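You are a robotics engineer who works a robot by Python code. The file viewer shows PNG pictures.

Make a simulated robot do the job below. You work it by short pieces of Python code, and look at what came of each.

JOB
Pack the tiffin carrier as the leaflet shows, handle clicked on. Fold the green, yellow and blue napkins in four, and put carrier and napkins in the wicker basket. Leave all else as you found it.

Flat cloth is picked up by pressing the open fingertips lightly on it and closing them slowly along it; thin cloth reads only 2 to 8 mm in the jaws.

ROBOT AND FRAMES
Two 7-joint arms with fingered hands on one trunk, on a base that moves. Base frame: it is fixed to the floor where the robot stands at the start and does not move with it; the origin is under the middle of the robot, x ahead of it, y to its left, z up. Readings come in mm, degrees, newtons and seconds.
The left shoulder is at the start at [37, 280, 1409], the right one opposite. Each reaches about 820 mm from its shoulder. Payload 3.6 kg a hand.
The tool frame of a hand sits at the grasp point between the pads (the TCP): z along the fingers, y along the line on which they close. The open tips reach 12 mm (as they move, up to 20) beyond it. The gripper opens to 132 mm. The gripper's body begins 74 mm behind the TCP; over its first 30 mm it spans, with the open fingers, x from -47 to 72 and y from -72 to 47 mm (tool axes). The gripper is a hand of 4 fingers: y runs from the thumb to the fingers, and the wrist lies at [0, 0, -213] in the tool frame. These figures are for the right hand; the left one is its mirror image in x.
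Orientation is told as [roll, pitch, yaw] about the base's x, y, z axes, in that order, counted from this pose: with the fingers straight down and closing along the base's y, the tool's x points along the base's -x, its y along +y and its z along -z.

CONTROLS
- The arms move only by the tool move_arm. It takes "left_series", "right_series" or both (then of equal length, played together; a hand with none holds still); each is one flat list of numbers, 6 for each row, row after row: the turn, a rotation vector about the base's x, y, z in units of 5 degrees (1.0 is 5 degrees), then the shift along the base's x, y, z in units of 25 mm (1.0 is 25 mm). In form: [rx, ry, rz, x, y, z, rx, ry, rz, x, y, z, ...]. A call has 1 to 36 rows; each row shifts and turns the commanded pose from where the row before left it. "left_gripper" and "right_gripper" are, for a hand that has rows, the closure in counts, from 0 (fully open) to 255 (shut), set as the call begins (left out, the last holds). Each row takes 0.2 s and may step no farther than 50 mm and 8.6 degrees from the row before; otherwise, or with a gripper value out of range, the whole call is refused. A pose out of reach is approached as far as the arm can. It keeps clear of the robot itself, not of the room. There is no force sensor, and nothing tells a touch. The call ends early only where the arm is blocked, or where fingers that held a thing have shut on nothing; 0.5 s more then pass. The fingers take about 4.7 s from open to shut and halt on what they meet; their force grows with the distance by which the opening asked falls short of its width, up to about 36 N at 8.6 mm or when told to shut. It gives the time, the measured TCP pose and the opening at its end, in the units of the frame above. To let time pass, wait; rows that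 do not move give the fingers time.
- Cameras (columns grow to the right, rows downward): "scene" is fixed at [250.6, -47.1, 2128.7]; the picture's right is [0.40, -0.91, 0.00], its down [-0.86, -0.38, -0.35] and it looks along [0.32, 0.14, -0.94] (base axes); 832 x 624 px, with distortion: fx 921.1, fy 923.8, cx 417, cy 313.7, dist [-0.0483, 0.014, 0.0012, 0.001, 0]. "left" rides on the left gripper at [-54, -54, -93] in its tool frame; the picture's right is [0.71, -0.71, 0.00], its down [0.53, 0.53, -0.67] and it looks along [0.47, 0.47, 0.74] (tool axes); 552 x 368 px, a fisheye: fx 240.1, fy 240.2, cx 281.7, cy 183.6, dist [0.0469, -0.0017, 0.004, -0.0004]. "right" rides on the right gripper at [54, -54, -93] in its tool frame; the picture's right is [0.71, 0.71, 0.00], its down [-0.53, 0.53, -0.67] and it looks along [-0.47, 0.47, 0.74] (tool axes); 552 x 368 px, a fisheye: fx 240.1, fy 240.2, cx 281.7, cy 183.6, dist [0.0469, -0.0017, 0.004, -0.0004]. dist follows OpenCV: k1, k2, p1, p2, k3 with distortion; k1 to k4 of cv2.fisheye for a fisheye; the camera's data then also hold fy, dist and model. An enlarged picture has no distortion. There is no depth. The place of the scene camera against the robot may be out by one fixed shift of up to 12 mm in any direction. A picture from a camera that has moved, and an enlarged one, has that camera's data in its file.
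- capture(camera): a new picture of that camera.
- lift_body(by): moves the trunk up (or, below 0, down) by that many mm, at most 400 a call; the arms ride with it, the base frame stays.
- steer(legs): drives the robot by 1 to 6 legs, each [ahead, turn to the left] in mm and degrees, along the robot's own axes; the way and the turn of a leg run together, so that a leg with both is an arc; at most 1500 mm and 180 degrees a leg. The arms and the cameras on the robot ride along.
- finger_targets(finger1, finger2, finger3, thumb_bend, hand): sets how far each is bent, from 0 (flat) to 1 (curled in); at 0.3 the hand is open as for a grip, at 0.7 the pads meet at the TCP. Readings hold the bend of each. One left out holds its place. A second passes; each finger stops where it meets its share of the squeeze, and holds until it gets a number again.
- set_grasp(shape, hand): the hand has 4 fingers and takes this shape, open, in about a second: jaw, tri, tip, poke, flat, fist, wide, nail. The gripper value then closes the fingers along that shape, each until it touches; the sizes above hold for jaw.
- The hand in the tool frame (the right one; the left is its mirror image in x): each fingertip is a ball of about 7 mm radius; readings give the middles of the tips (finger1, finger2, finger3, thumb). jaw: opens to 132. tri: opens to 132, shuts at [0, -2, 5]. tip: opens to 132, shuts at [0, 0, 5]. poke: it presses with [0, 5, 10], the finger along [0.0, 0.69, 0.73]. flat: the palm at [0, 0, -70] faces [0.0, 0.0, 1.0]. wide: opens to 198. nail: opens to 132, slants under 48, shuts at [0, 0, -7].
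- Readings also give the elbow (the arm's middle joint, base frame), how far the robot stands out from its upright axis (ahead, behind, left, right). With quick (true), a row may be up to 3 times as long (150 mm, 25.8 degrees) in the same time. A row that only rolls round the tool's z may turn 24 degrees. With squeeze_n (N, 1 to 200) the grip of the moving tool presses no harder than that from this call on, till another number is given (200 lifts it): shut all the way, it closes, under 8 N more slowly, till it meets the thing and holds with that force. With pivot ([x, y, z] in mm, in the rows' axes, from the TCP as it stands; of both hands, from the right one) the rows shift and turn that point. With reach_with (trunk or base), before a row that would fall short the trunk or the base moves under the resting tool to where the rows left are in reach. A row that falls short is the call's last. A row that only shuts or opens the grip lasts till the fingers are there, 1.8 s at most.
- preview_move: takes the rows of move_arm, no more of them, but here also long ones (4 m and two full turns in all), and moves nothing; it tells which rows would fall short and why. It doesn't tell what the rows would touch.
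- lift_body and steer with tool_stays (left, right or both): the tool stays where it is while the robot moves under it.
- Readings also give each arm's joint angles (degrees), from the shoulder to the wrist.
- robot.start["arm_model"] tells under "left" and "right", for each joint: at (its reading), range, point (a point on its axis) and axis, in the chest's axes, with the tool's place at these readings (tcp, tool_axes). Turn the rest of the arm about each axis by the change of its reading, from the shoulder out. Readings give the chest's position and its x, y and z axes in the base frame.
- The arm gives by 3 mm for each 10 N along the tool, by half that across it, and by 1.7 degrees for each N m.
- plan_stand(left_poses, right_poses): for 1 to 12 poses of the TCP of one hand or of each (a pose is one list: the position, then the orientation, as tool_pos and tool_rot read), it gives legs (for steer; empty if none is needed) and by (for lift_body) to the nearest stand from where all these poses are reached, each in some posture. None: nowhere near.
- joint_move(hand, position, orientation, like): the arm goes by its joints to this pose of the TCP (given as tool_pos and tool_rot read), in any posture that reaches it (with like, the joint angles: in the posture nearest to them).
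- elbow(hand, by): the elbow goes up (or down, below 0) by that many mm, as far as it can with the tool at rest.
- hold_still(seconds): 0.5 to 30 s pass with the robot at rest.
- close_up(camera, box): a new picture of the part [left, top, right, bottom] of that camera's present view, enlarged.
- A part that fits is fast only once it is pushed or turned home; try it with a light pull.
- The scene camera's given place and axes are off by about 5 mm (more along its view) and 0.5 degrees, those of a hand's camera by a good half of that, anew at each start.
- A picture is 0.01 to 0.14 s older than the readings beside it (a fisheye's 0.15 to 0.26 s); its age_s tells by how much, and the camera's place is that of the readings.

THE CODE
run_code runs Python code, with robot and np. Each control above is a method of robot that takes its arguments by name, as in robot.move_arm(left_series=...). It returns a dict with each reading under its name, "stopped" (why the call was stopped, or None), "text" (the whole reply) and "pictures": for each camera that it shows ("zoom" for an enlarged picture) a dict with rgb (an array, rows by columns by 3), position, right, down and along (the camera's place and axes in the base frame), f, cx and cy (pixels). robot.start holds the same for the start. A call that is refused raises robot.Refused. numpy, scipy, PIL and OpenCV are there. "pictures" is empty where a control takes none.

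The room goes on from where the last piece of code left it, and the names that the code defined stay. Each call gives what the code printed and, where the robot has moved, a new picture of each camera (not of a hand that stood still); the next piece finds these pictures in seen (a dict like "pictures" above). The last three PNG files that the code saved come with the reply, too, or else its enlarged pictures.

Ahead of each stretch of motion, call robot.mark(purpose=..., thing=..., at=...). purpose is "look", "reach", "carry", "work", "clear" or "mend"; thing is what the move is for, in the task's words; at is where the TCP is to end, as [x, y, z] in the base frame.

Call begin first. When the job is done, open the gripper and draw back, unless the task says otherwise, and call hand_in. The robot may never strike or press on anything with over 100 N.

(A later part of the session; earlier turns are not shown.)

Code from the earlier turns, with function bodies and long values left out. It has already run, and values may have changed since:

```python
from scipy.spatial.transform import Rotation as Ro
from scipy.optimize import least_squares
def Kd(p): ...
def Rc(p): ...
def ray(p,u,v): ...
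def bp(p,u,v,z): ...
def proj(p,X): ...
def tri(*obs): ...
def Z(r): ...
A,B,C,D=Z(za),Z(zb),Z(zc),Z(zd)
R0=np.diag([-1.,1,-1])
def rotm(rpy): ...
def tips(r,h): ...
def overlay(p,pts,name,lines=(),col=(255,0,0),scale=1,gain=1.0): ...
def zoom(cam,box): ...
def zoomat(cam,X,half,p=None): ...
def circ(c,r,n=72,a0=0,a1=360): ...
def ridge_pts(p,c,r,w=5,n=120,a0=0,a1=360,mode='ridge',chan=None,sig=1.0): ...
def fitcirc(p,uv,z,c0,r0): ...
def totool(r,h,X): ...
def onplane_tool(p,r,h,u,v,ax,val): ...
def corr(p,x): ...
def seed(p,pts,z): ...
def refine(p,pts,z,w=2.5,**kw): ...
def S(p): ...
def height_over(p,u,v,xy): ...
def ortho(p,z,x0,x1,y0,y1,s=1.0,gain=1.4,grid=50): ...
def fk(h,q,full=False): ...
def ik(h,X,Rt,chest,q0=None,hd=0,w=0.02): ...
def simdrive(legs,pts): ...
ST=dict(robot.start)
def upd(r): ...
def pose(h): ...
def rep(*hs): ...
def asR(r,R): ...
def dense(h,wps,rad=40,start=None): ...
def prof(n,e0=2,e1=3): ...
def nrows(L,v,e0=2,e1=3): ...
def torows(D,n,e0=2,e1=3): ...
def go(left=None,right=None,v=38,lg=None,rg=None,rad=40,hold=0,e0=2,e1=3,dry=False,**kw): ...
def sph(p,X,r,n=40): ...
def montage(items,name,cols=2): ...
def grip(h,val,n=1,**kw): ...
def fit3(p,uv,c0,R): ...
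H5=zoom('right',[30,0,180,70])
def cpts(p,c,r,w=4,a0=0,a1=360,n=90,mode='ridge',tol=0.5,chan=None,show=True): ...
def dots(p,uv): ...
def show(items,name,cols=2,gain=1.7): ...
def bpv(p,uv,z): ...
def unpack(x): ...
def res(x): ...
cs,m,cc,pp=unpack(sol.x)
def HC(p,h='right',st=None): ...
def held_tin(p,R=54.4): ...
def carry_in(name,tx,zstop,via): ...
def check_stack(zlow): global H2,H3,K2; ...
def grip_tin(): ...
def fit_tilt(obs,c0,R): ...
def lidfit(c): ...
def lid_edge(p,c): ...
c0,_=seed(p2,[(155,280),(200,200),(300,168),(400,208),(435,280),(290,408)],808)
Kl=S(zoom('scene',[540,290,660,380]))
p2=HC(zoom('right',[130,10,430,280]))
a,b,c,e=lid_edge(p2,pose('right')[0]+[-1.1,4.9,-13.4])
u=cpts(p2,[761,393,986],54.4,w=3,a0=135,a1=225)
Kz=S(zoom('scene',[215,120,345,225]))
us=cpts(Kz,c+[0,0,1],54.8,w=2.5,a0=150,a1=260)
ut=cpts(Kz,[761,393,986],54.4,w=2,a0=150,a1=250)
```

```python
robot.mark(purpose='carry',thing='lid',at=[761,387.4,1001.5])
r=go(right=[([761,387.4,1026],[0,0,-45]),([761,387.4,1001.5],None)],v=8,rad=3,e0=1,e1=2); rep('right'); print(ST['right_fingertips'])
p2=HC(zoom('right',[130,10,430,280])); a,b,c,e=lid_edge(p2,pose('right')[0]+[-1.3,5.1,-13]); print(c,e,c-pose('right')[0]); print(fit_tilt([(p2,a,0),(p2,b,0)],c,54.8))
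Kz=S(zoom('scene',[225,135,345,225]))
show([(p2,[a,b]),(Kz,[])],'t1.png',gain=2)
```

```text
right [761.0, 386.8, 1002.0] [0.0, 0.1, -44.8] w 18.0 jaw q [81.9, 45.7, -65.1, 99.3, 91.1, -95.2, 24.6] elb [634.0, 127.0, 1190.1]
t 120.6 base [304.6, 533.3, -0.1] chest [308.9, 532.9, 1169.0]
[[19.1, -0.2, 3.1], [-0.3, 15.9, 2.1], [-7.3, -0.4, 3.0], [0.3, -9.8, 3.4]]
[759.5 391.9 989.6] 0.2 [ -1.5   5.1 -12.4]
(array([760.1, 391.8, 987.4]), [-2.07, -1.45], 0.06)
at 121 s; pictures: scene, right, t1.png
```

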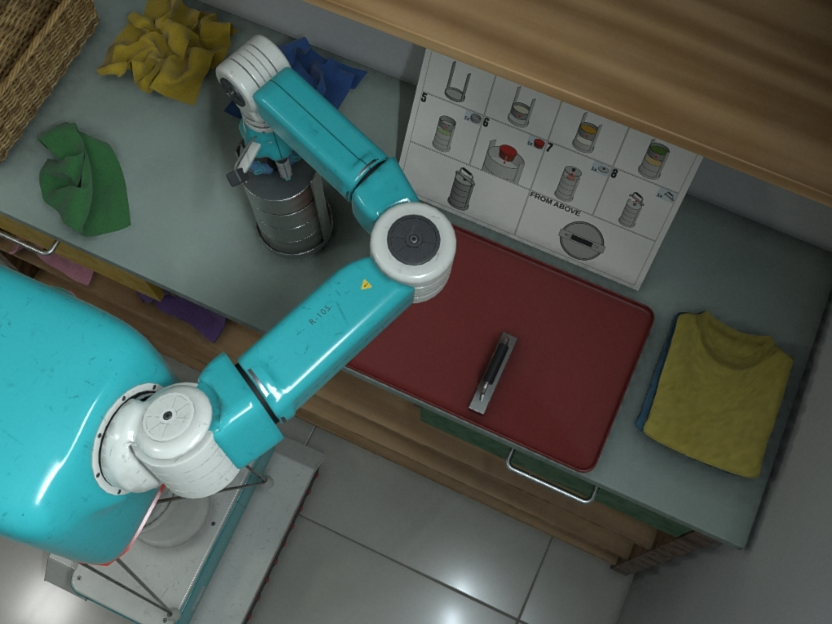

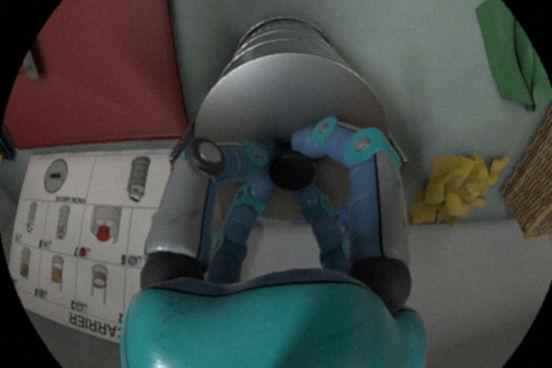

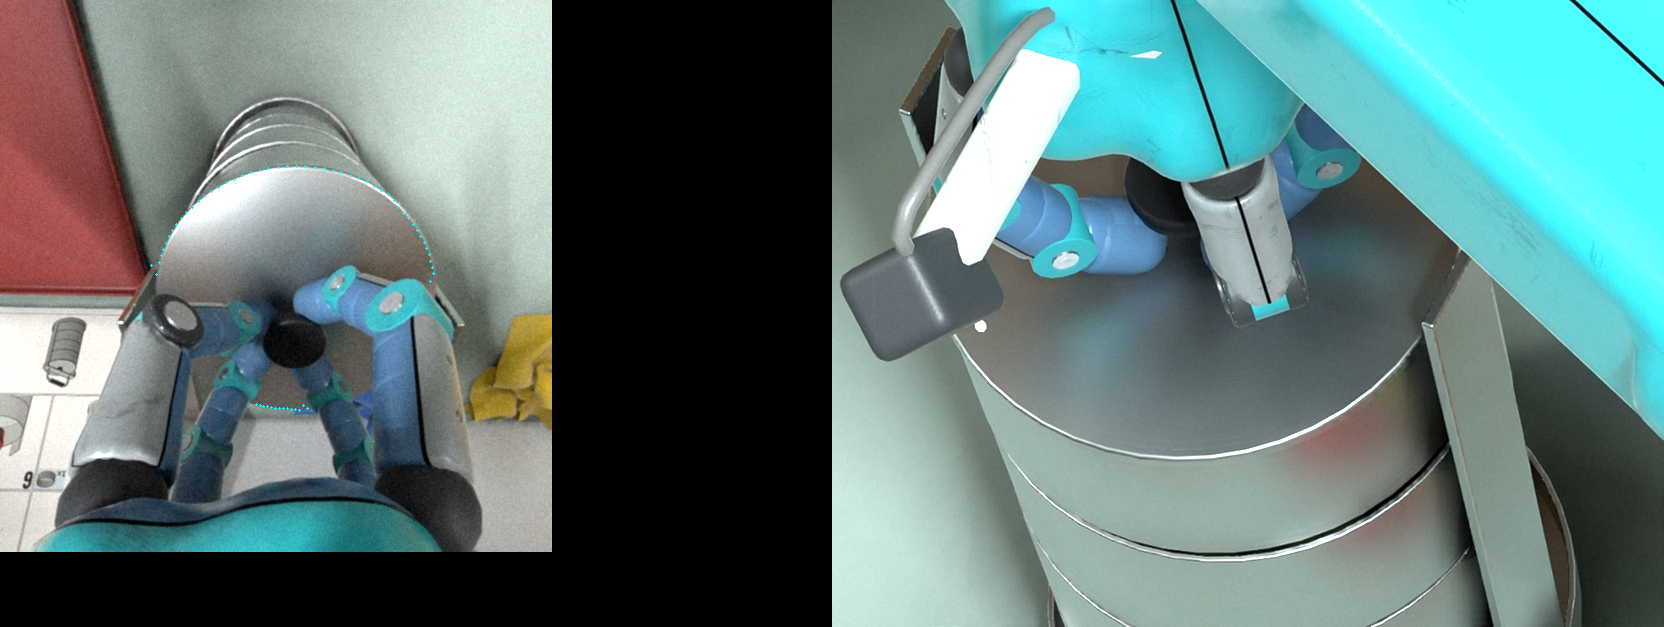

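```python
Cs=S(C); H5c=corr(H5,cs['R4'])
print('bar ends',tri((Cs,341,368),(H5c,38,275)),tri((Cs,441,152),(H5c,160,408)))
robot.mark(purpose='clear',thing='lid',at=[755,385,1045])
r=grip('right',170)
r=go(right=[([761,387,1045],[0,0,-45]),([720,270,1045],[0,0,-30])],v=34,rad=18,e1=0)
robot.mark(purpose='reach',thing='handle',at=[657,9.5,895])
r=go(right=[([657,9.5,950],[0,0,44.1]),([657,9.5,895],None)],v=38,rad=35,e0=0,rg=140); rep('right')
p2=HC(zoom('right',[140,0,420,280])); overlay(p2,[[592,22.4,819],[592,-.7,819],[719.2,-2.9,819],[719.6,20.6,819]],'t1.png',gain=1.8,scale=1.7)
Kz=S(zoom('scene',[210,115,360,265])); overlay(Kz,[],'t2.png',gain=1.6)
```

```text
bar ends (array([625.8,  10.4, 864. ]), [0.1, 0.1]) (array([684.2,   9.9, 859.5]), [3.0, 3.0])
right [657.5, 10.0, 896.0] [-0.2, -0.2, 44.1] w 59.5 jaw q [41.0, 99.5, -60.2, 107.5, 94.7, -65.8, -114.3] elb [396.9, -52.0, 1225.0]
t 127.4 base [304.6, 533.3, -0.1] chest [308.7, 532.8, 1169.2]
at 127 s; pictures: scene, right, t1.png, t2.png
```

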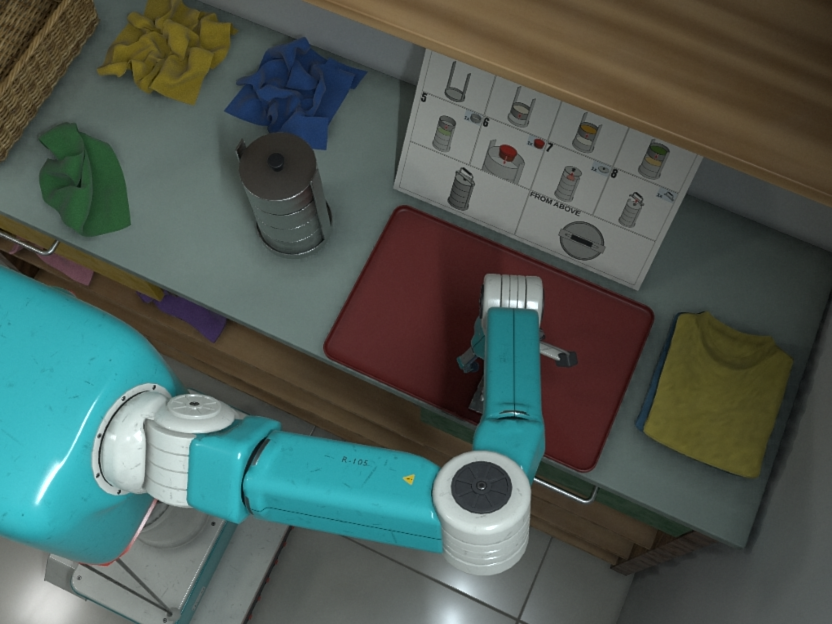

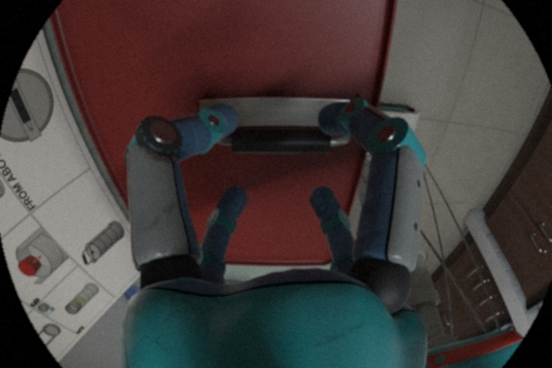

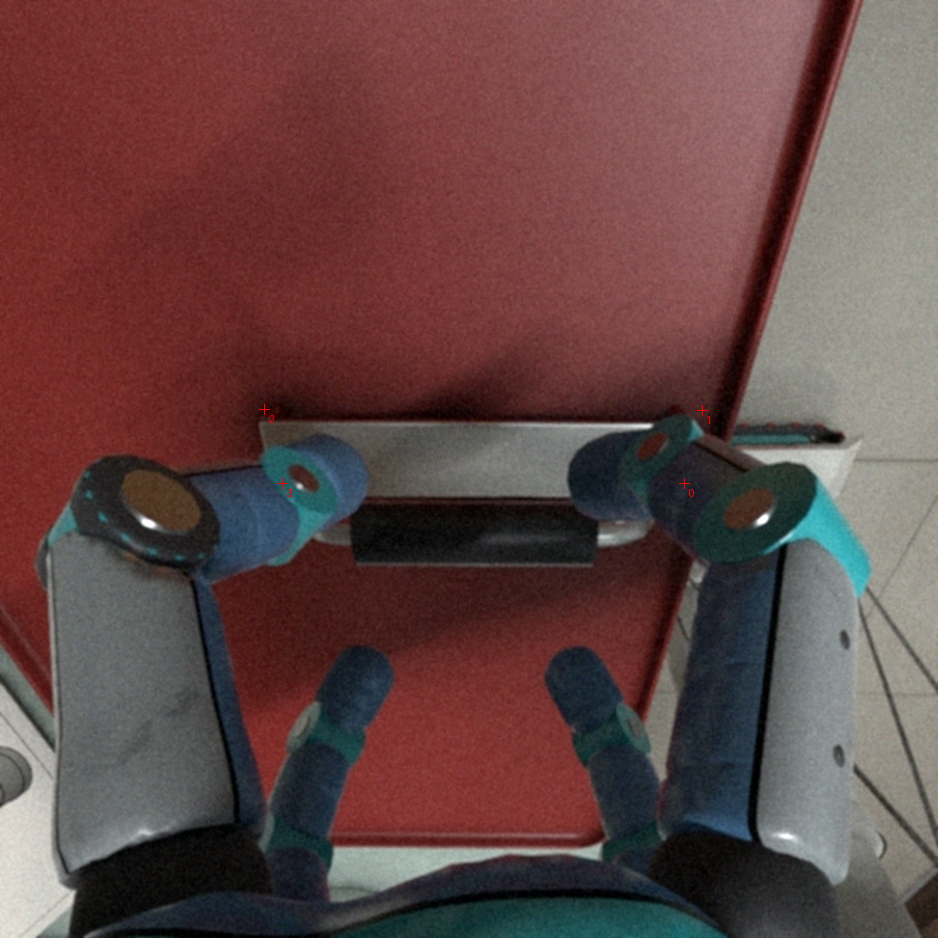

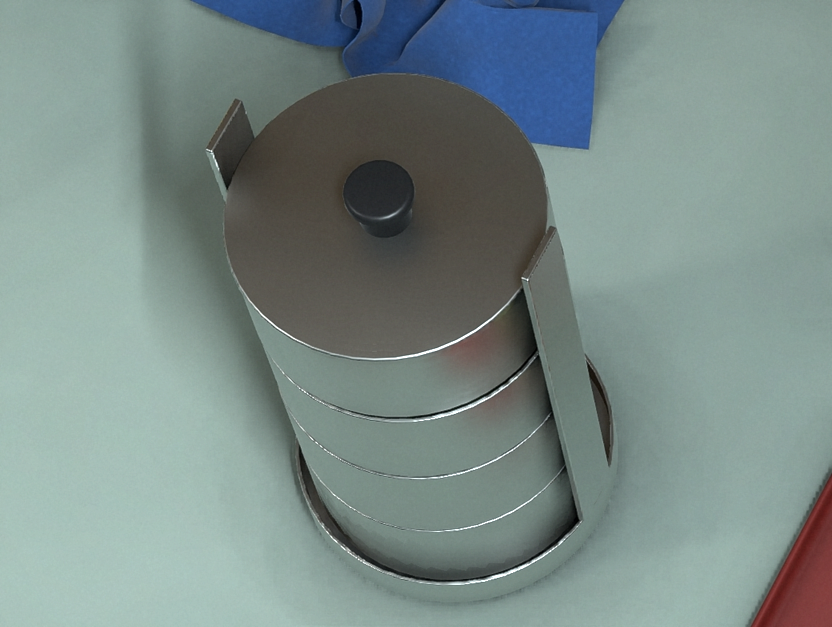

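```python
s=1/1.7
for z in (819,816,813): print(z,[bp(p2,u*s,v*s,z) for u,v in [(261,422),(600,422.5),(400,498),(560,498)]])
for z in (850,855,860): print(z,[bp(p2,u*s,v*s,z) for u,v in [(354,535),(596,535),(475,507),(475,563)]])
ul=cpts(Kz,[760,392,988],54.8,w=3,a0=-60,a1=120,mode='edge'); ul2=cpts(Kz,[760,392,988],54.8,w=2,a0=140,a1=260)
x,e=fitcirc(Kz,np.r_[ul[0],ul2[0]],988,[760,392],54.8); print(x,e, height_over(Kz,379,190,x[:2]))
print([bp(Kz,u,v,1006.3) for u,v in [(206,150),(212,152),(236,99),(243,101),(522,278),(528,280),(551,227),(557,229)]])
print(height_over(Cs,341,368,np.array([655.7-30,10.4])),[height_over(Cs,u,v,np.array(c)) for (u,v),c in [((380,260),(655.7,9.9))]])
```

```text
819 [array([721.2,   0.8, 819. ]), array([621. ,   2.4, 819. ]), array([682.7,  26.2, 819. ]), array([630.9,  26.9, 819. ])]
816 [array([722.4,   1.9, 816. ]), array([620.4,   3.7, 816. ]), array([683.2,  27.8, 816. ]), array([630.5,  28.6, 816. ])]
813 [array([723.5,   3.1, 813. ]), array([619.8,   4.9, 813. ]), array([683.6,  29.5, 813. ]), array([630. ,  30.2, 813. ])]
850 [array([691.7,  20.6, 850. ]), array([624.4,  21.5, 850. ]), array([657.8,  12.3, 850. ]), array([658.2,  30.4, 850. ])]
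855 [array([690.4,  17.5, 855. ]), array([625.5,  18.3, 855. ]), array([657.7,   9.5, 855. ]), array([658.,  27., 855.])]
860 [array([689.1,  14.3, 860. ]), array([626.6,  15.2, 860. ]), array([657.6,   6.7, 860. ]), array([657.9,  23.5, 860. ])]
  c [760.2 392.5 988. ] 54.42 0.27 65 90
  c [760.  392.7 988. ] 54.28 0.05 90 90
[760.2 392.6  54.4] 0.10918597097558091 (array([ 760.3,  392.5, 1003.7]), 0.1)
[array([ 749.4,  451.1, 1006.3]), array([ 749.5,  448.9, 1006.3]), array([ 770.7,  451. , 1006.3]), array([ 770.9,  448.5, 1006.3]), array([ 748.7,  333.6, 1006.3]), array([ 748.8,  331.4, 1006.3]), array([ 769.6,  333.2, 1006.3]), array([ 769.7,  331.1, 1006.3])]
(array([625.7,  10.4, 864.2]), 0.0) [(array([655.3,  12.3, 861.4]), 2.4)]
at 127 s; pictures: none, as the robot has not moved
```

```python
robot.mark(purpose='reach',thing='handle',at=[656.8,13,865])
r=go(right=[([656.8,13,865],[0,0,44.2])],v=14,rg=160)
r=grip('right',255,squeeze_n=18); rep('right'); print(ST['right_fingertips'],ST['right_bend'])
p2=HC(zoom('right',[150,20,410,260])); overlay(p2,[[721,1,820],[594,3,820],[721,24.5,820],[594,26.5,820]],'t1.png',gain=2,scale=1.7)
```

```text
right [657.4, 12.8, 864.4] [0.1, 0.3, 44.1] w 14.2 jaw q [39.1, 96.0, -61.5, 106.1, 91.2, -63.8, -112.8] elb [406.3, -53.0, 1207.0]
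t 130.6 base [304.6, 533.3, -0.1] chest [308.7, 532.8, 1169.2]
[[6.0, 0.6, -0.7], [0.3, 7.3, 1.4], [-6.5, -0.6, 1.0], [-0.1, -6.7, 2.5]] [0.72, 0.72, 0.72, 0.67]
at 131 s; pictures: scene, right, t1.png
```

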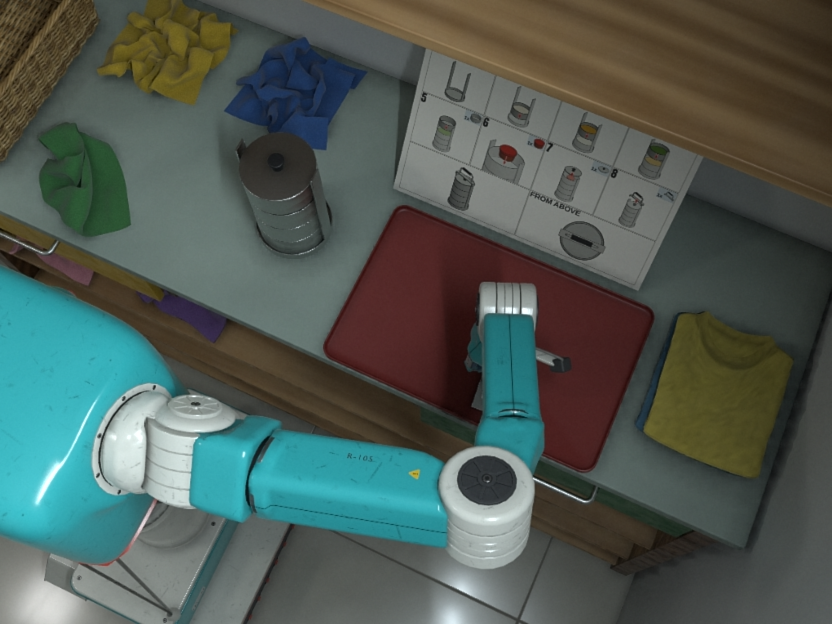

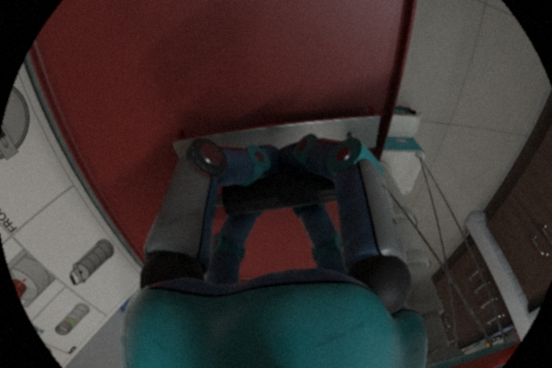

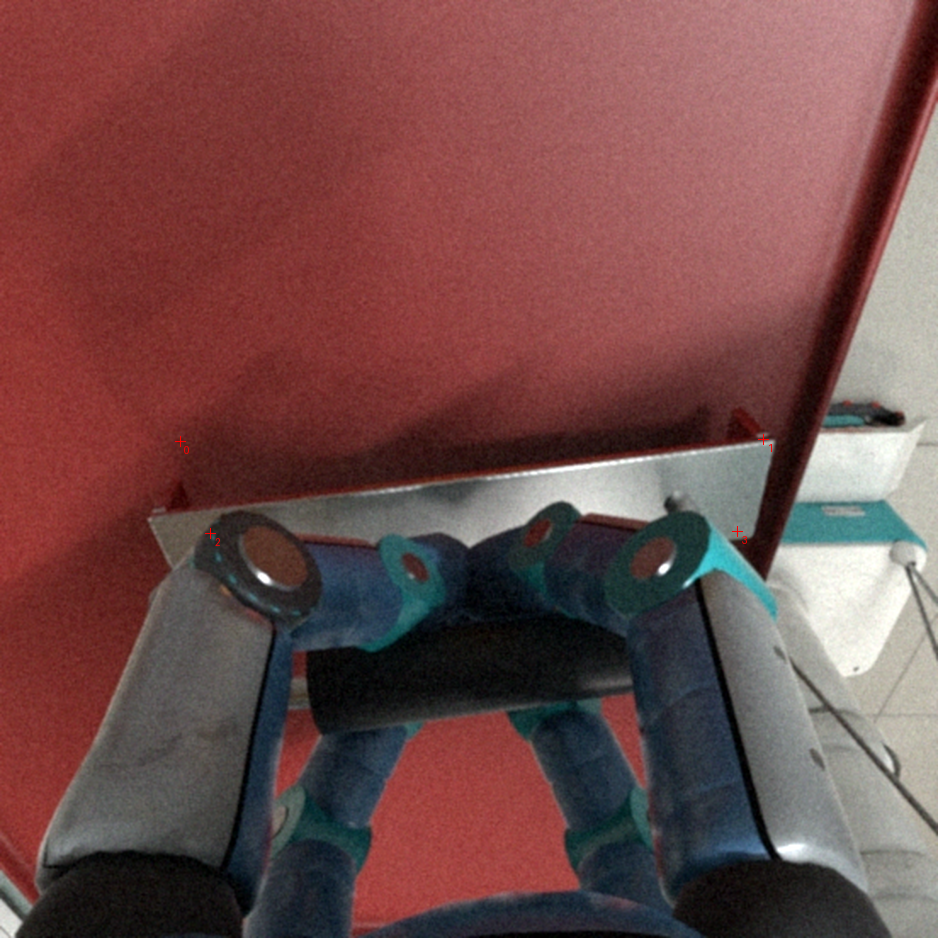

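```python
Ha=HC(zoom('right',[160,110,250,200])); Hb=HC(zoom('right',[320,90,410,180])); Hc=HC(zoom('right',[210,140,350,250]))
Kh=S(zoom('scene',[440,330,560,425]))
show([(Ha,[]),(Hb,[]),(Hc,[]),(Kh,[])],'t1.png',gain=2.6)
```

```text
at 131 s; pictures: t1.png
```

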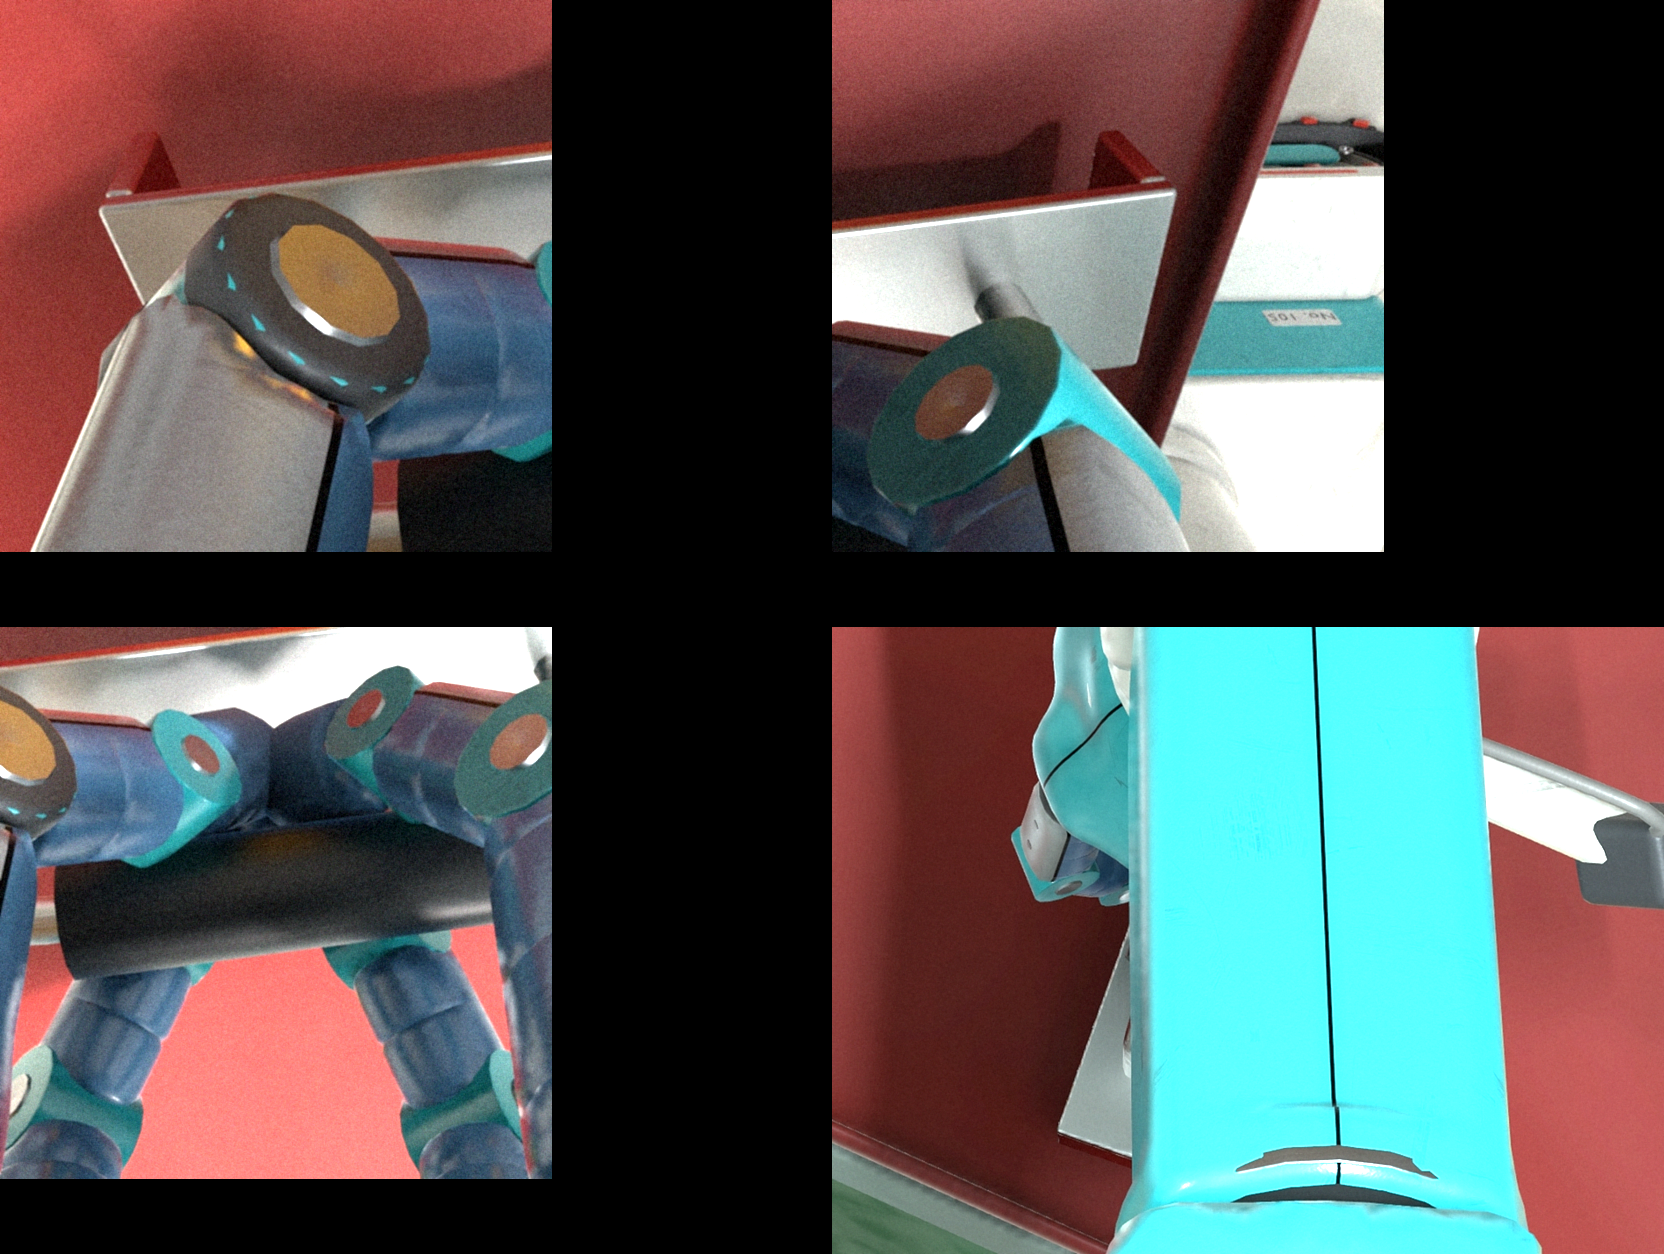

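```python
HL,HW=63.7,11.7
def fit_handle(pobs,lobs,x0,extra=None):
    # model: a along the plate (+ to the picture's left), b away from the camera, c up
    def f(x):
        Rr=Ro.from_euler('xyz',x[3:6],degrees=True).as_matrix(); o=[]; lip=x[6]
        for p,(u,v),m in pobs:
            m=np.array(m,float); m[2]=-lip if m[2]<-5 else m[2]
            o.append((proj(p,x[:3]+Rr@m)[0]-[u,v])*130/p['f']/.25)
        for p,(u,v),m0,m1,rad in lobs:
            a=x[:3]+Rr@np.array(m0,float); b=x[:3]+Rr@np.array(m1,float); n=np.cross(ray(p,u,v),b-a); n/=np.linalg.norm(n)
            o.append([(abs(n@(a-p['position']))-rad)/(.25 if rad==0 else .8)])
        o.append([(lip-15)/1.]); return np.concatenate(o)
    s=least_squares(f,np.r_[x0,15]); cov=np.linalg.inv(s.jac.T@s.jac); print('fit',s.x.round(2).tolist(),'sd',np.sqrt(np.diag(cov)).round(2).tolist(),'res',np.abs(s.fun).max().round(1)); return s.x
hx=fit_handle([(Ha,(100,210),(HL,-HW,0)),(Ha,(137,134),(HL,-HW,-15)),(Hb,(344,193),(-HL,-HW,0)),(Hb,(305,365),(-HL,HW,0)),(Hb,(286,130),(-HL,-HW,-15))],
  [(Ha,(143,304),(HL,-HW,0),(HL,HW,0),0),(Hc,(80,351),(30,0,44),(-30,0,44),7.5),(Hc,(480,301),(30,0,44),(-30,0,44),7.5)],[657,13,832,0,0,6])
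print(hx[:3]-pose('right')[0])
Rr=Ro.from_euler('xyz',hx[3:6],degrees=True).as_matrix(); print(proj(Kh,hx[:3]+Rr@[-HL,HW,0]))
```

```text
fit [658.17, 14.95, 835.26, -0.02, -5.59, 3.69, 16.43] sd [0.56, 0.19, 0.29, 0.72, 0.94, 0.51, 0.42] res 1.4
[  0.8   2.2 -29.1]
[[215.4 491.6]]
at 131 s; pictures: none, as the robot has not moved
```

```python
def hand_for(hx,Cdes,yaw):
    p,Rh=pose('right'); Rr=Ro.from_euler('xyz',hx[3:6],degrees=True).as_matrix(); dR=Ro.from_euler('z',yaw,degrees=True).as_matrix()@Rr.T
    return np.array(Cdes)+dR@(p-hx[:3]),dR@Rh
Pt,Rt=hand_for(hx,[759,391.8,1035],-90.5); print(Pt,Ro.from_matrix(Rt@R0).as_euler('xyz',degrees=True))
robot.mark(purpose='carry',thing='handle',at=Pt.round(1).tolist())
r=go(right=[([657,13,915],None),([725,230,1070],Rt),(Pt,Rt)],v=32,rad=60); rep('right'); print(ST['right_fingertips'])
p2=HC(zoom('right',[140,20,420,260])); overlay(p2,[[748.7,331.4,1006.3],[769.7,331.1,1006.3],[749.4,451.1,1006.3],[770.7,451,1006.3]],'t1.png',gain=1.8,scale=1.7)
Ha=HC(zoom('right',[140,90,250,200])); Hb=HC(zoom('right',[320,80,430,190])); Hc=HC(zoom('right',[210,140,350,250]))
Kh=S(zoom('scene',[215,105,345,205]))
show([(Ha,[]),(Hb,[]),(Hc,[]),(Kh,[])],'t2.png',gain=1.9)
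```

```text
[ 756.9  389.9 1064.1] [  3.7   4.5 -49.9]
right [756.9, 391.0, 1064.3] [3.5, 4.3, -50.0] w 0.2 jaw q [86.7, 49.5, -61.5, 99.4, 99.3, -95.2, 29.3] elb [627.2, 117.0, 1221.9]
t 136.6 base [304.6, 533.3, -0.1] chest [309.0, 532.9, 1168.8]
[[4.8, 0.1, 4.3], [-0.2, 5.6, 4.7], [-6.2, -0.5, 5.4], [-0.5, -5.1, 5.0]]
at 137 s; pictures: scene, right, t1.png, t2.png
```

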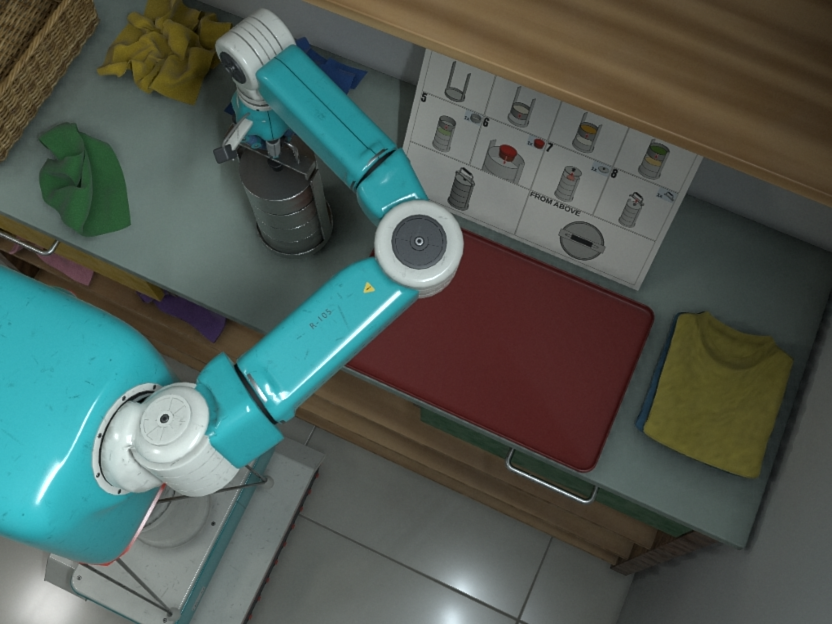

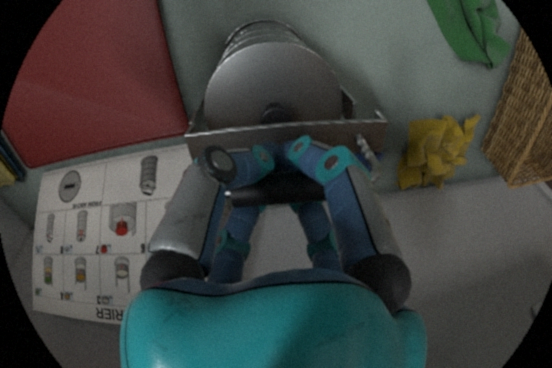

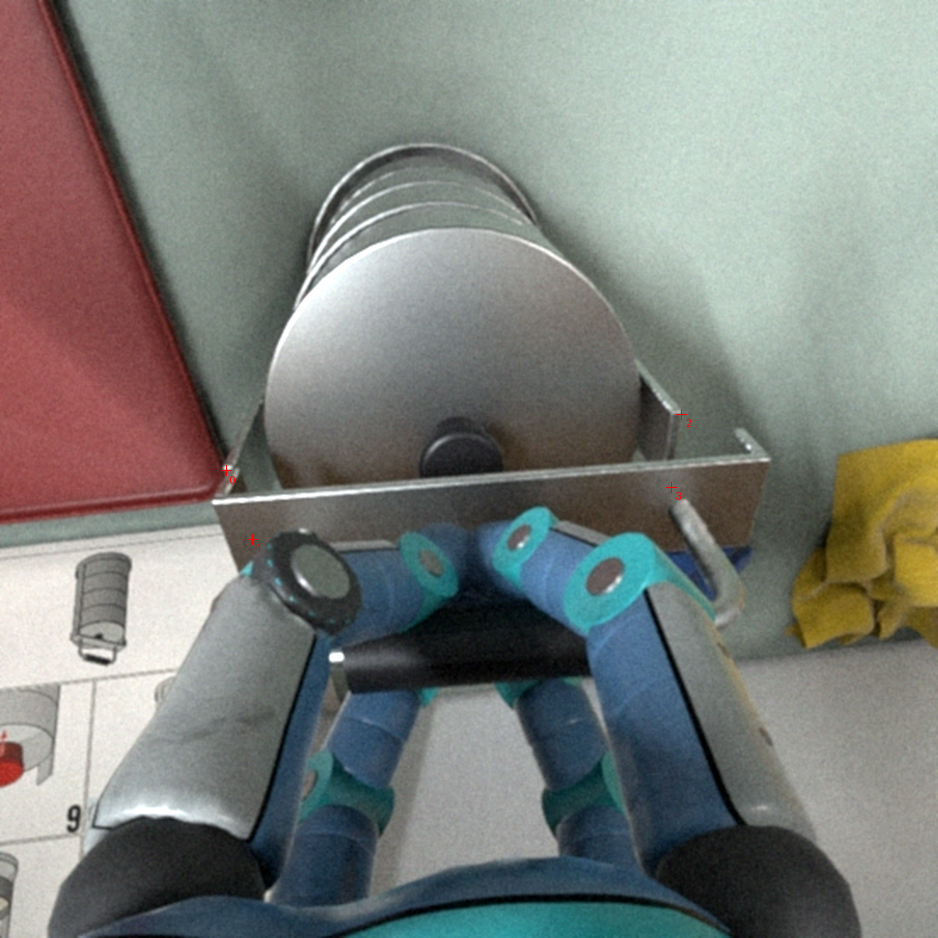

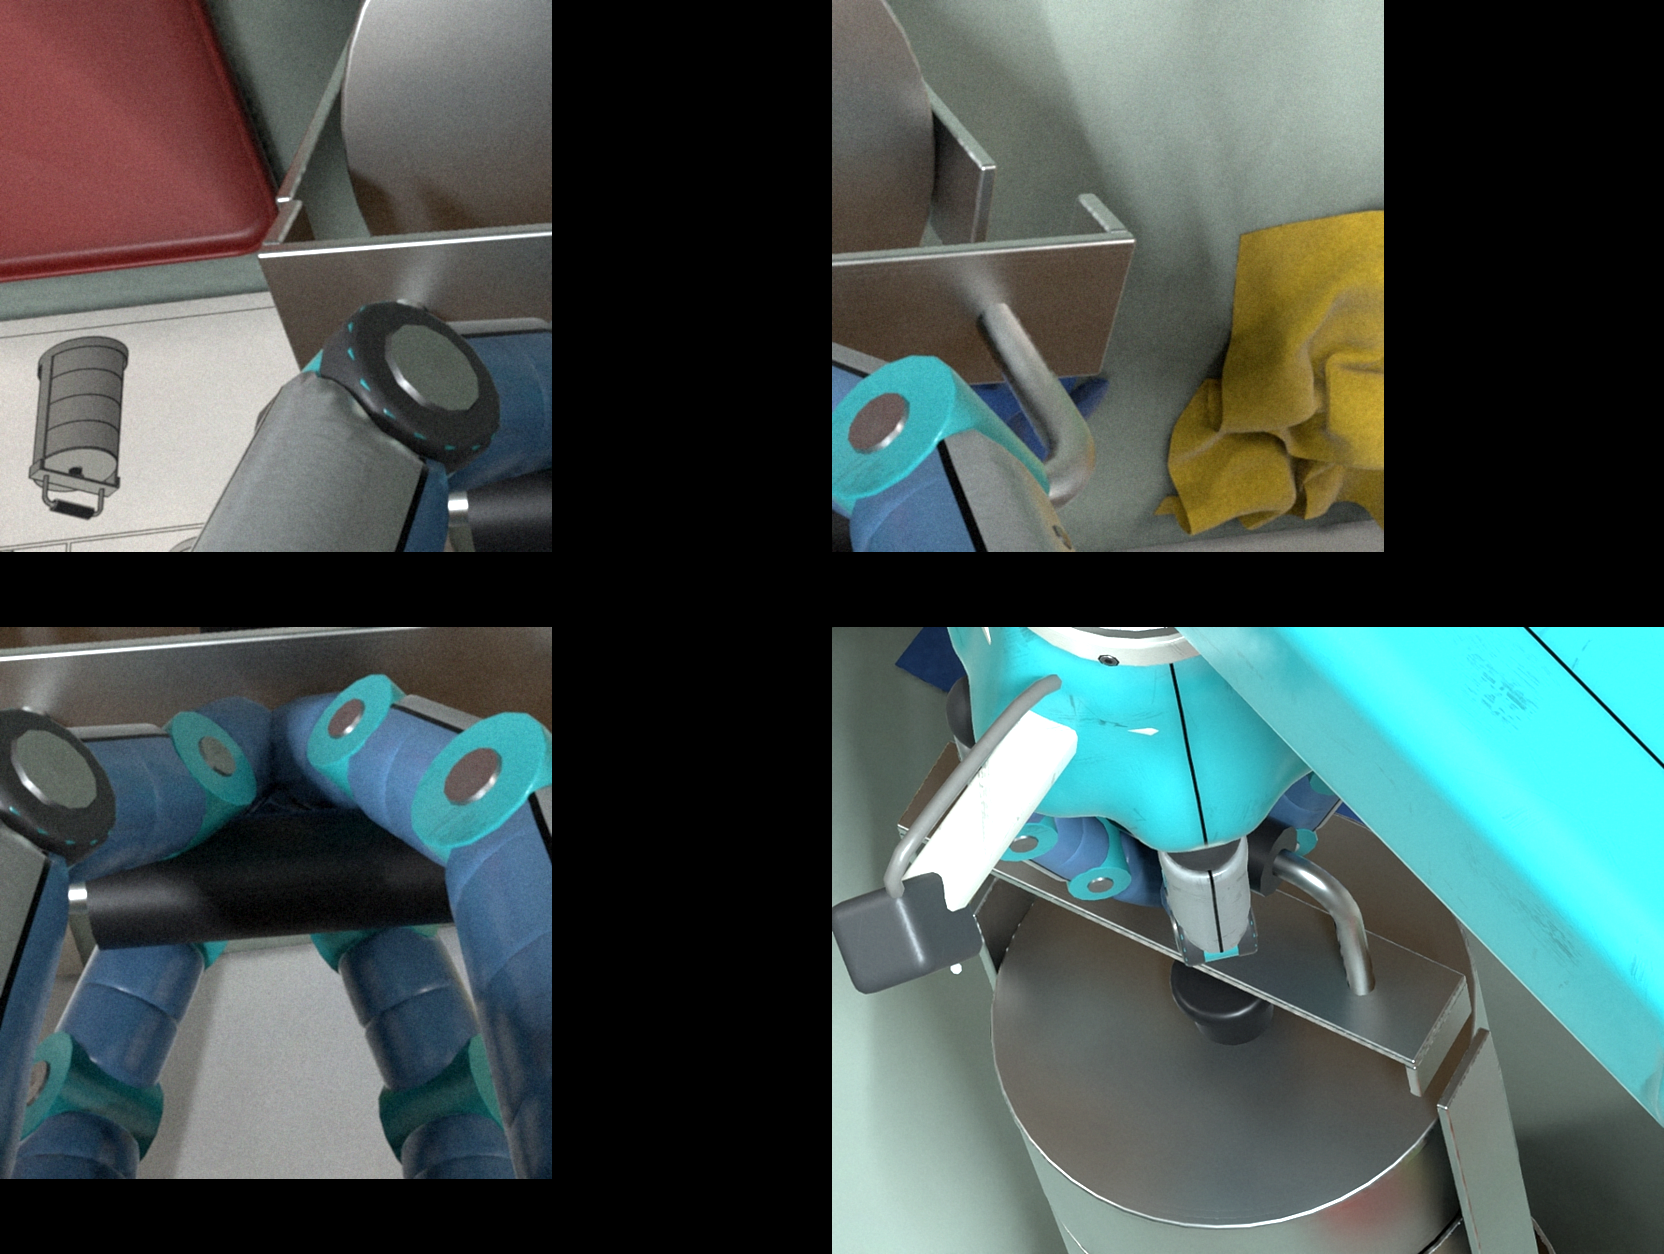

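```python
PN=np.array([748.8,331.4,1006.3]); PNi=np.array([748.7,333.6,1006.3]); PF=np.array([749.4,451.1,1006.3]); PFi=np.array([749.5,448.9,1006.3])
def camshift(obs,lidp=None):
    def f(x):
        o=[(proj(corr(p,x),X)[0]-uv)*130/p['f']/.3 for p,uv,X in obs]+[x[:3]/3,x[3:]/.3]
        if lidp is not None:
            p,uv=lidp; P=bpv(corr(p,x),uv[::4],988); o.append((np.hypot(P[:,0]-760.2,P[:,1]-392.6)-54.6)/.5)
        return np.concatenate(o)
    s=least_squares(f,np.zeros(6)); print('cam shift',s.x.round(2).tolist(),np.abs(s.fun).max().round(1)); return s.x
ul=cpts(p2,[760,392.5,988],54.7,w=2.5,a0=100,a1=260,mode='edge')
dx=camshift([(Ha,(277,201),PN),(Ha,(291,199),PNi),(Hb,(164,167),PF),(Hb,(151,169),PFi)],(p2,ul[0]))
ha,hb,hc=[corr(p,dx) for p in (Ha,Hb,Hc)]
hx=fit_handle([(ha,(260,255),(HL,-HW,0)),(hb,(303,240),(-HL,-HW,0)),(hb,(269,374),(-HL,HW,0)),(hb,(262,195),(-HL,-HW,-15)),
  (Kh,(583,437),(HL,-HW,0)),(Kh,(634,351),(HL,HW,0)),(Kh,(588,468),(HL,-HW,-15)),(Kh,(67,201),(-HL,-HW,0))],
  [(ha,(301,372),(HL,-HW,0),(HL,HW,0),0),(hc,(100,322),(30,0,44),(-30,0,44),7.5),(hc,(450,295),(30,0,44),(-30,0,44),7.5)],[759,398,1032,0,0,-90])
print(hx[:3]-pose('right')[0])
for m_ in [(HL,-HW,0),(-HL,-HW,0)]: print(hx[:3]+Ro.from_euler('xyz',hx[3:6],degrees=True).as_matrix()@m_)
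print(tri((ha,260,255),(Kh,583,437)),tri((hb,303,240),(Kh,67,201)))
```

```text
c [759.2 392.3 988. ] 54.82 0.1 81 90
cam shift [0.62, 0.34, -0.62, -0.04, -0.19, -0.01] 1.0
fit [759.98, 397.99, 1032.09, 2.57, 2.44, -91.84, 15.88] sd [0.2, 0.48, 0.31, 0.75, 0.85, 0.49, 0.55] res 1.3
[  3.1   7.  -32.2]
[ 746.3  334.8 1028.9]
[ 750.3  462.  1034.3]
(array([ 746.1,  334.8, 1028.6]), [0.3, 0.3]) (array([ 748.7,  460.1, 1037.6]), [0.2, 0.2])
at 137 s; pictures: none, as the robot has not moved
```

```python
hy=hx.copy(); hy[3]=0.8; hy[4]=3.0
Pt,Rt=hand_for(hy,[759.7,391.25,1026],-90.4); print(Pt,Ro.from_matrix(Rt@R0).as_euler('xyz',degrees=True))
robot.mark(purpose='carry',thing='handle',at=Pt.round(1).tolist())
r=go(right=[(Pt,Rt)],v=5,e0=1,e1=1); rep('right'); print(ST['right_fingertips'])
def hviews():
    global Ha,Hb,Hc,Kh,p2
    p2=HC(zoom('right',[140,20,420,260]))
    Ha=HC(zoom('right',[160,95,230,165])); Hb=HC(zoom('right',[335,90,405,160])); Hc=HC(zoom('right',[210,140,350,250]))
    Kh=S(zoom('scene',[220,115,340,205]))
    show([(Ha,[]),(Hb,[]),(p2,[]),(Kh,[])],'t2.png',gain=1.9)
hviews()
```

```text
[ 757.3  385.9 1058.6] [  0.9   2.6 -48.7]
right [756.6, 384.9, 1058.6] [1.1, 2.8, -48.7] w 0.0 jaw q [87.1, 48.8, -62.8, 98.6, 99.0, -97.1, 27.7] elb [629.2, 121.0, 1223.1]
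t 138.1 base [304.6, 533.3, -0.1] chest [309.0, 532.8, 1168.8]
[[4.8, 0.1, 4.3], [-0.2, 5.6, 4.7], [-6.2, -0.5, 5.4], [-0.5, -5.1, 5.0]]
at 138 s; pictures: scene, right, t2.png
```

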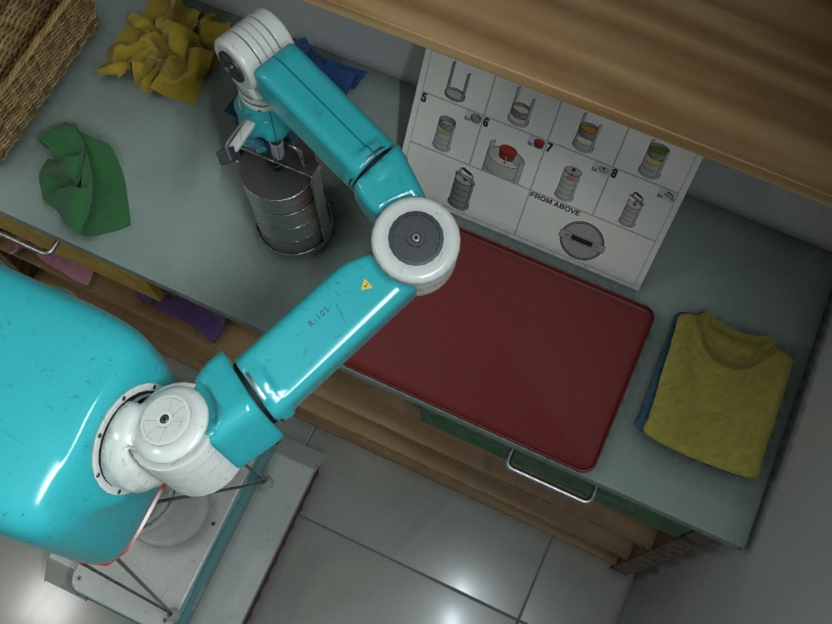

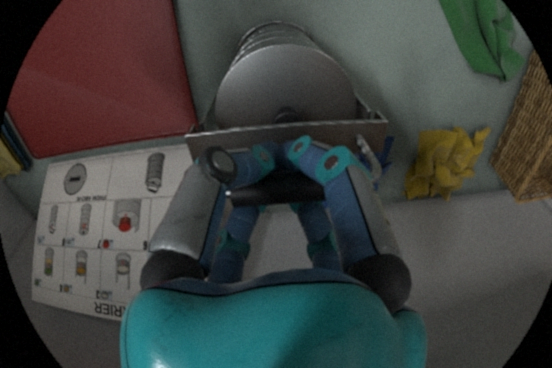

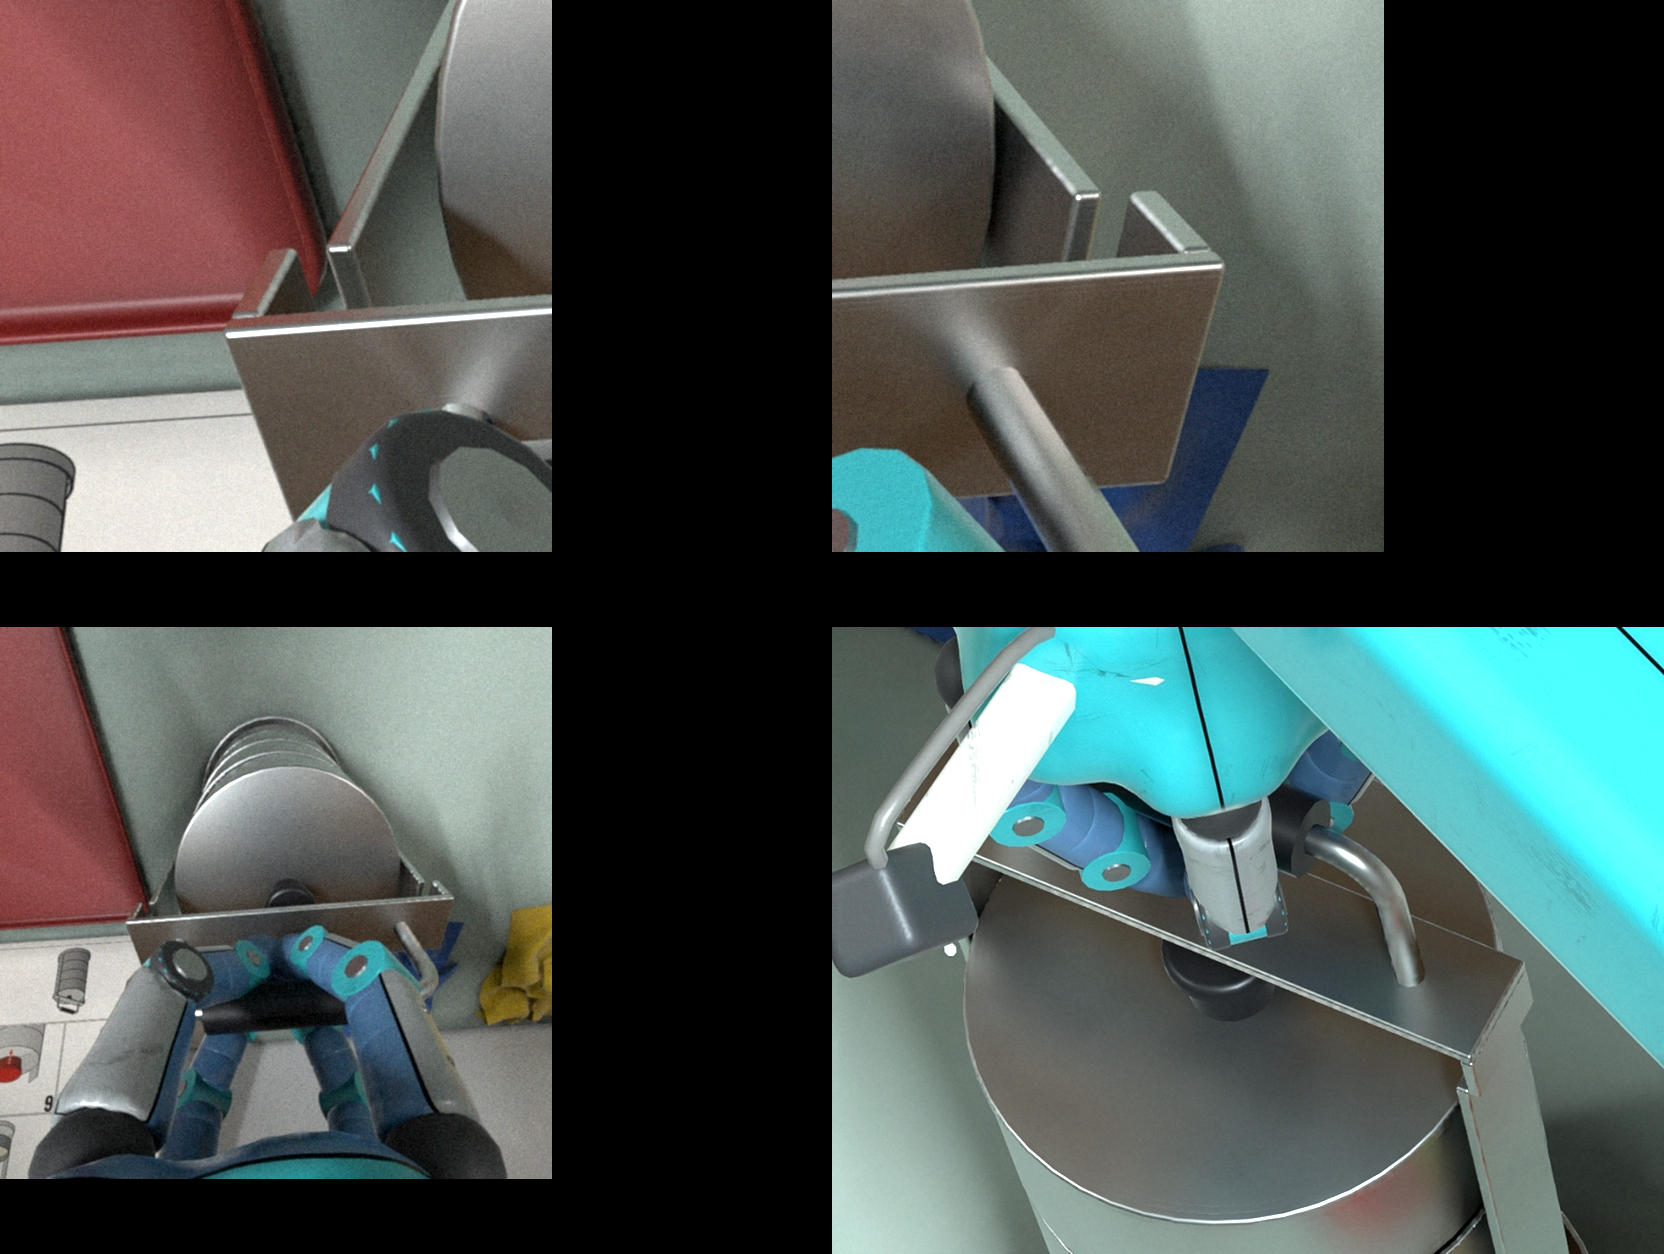

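```python
robot.mark(purpose='work',thing='handle',at=[757,385.3,1032])
r=go(right=[([757,385.3,1032],None)],v=6,e0=1,e1=1); rep('right'); print(ST['right_fingertips'])
Ha=HC(zoom('right',[140,90,250,200])); Hb=HC(zoom('right',[330,90,440,200])); p2=HC(zoom('right',[140,20,420,260])); Kh=S(zoom('scene',[220,115,340,205]))
show([(Ha,[]),(Hb,[]),(p2,[]),(Kh,[])],'t2.png',gain=1.9)
```

```text
right [756.9, 385.6, 1031.8] [1.1, 2.8, -48.8] w 0.0 jaw q [84.5, 48.3, -64.0, 99.6, 96.4, -94.9, 27.9] elb [630.1, 119.1, 1208.0]
t 139.7 base [304.6, 533.3, -0.1] chest [309.0, 532.8, 1168.8]
[[6.0, -0.2, 3.5], [-0.2, 5.6, 4.7], [-6.2, -0.5, 5.4], [-0.5, -5.1, 5.0]]
at 140 s; pictures: scene, right, t2.png
```

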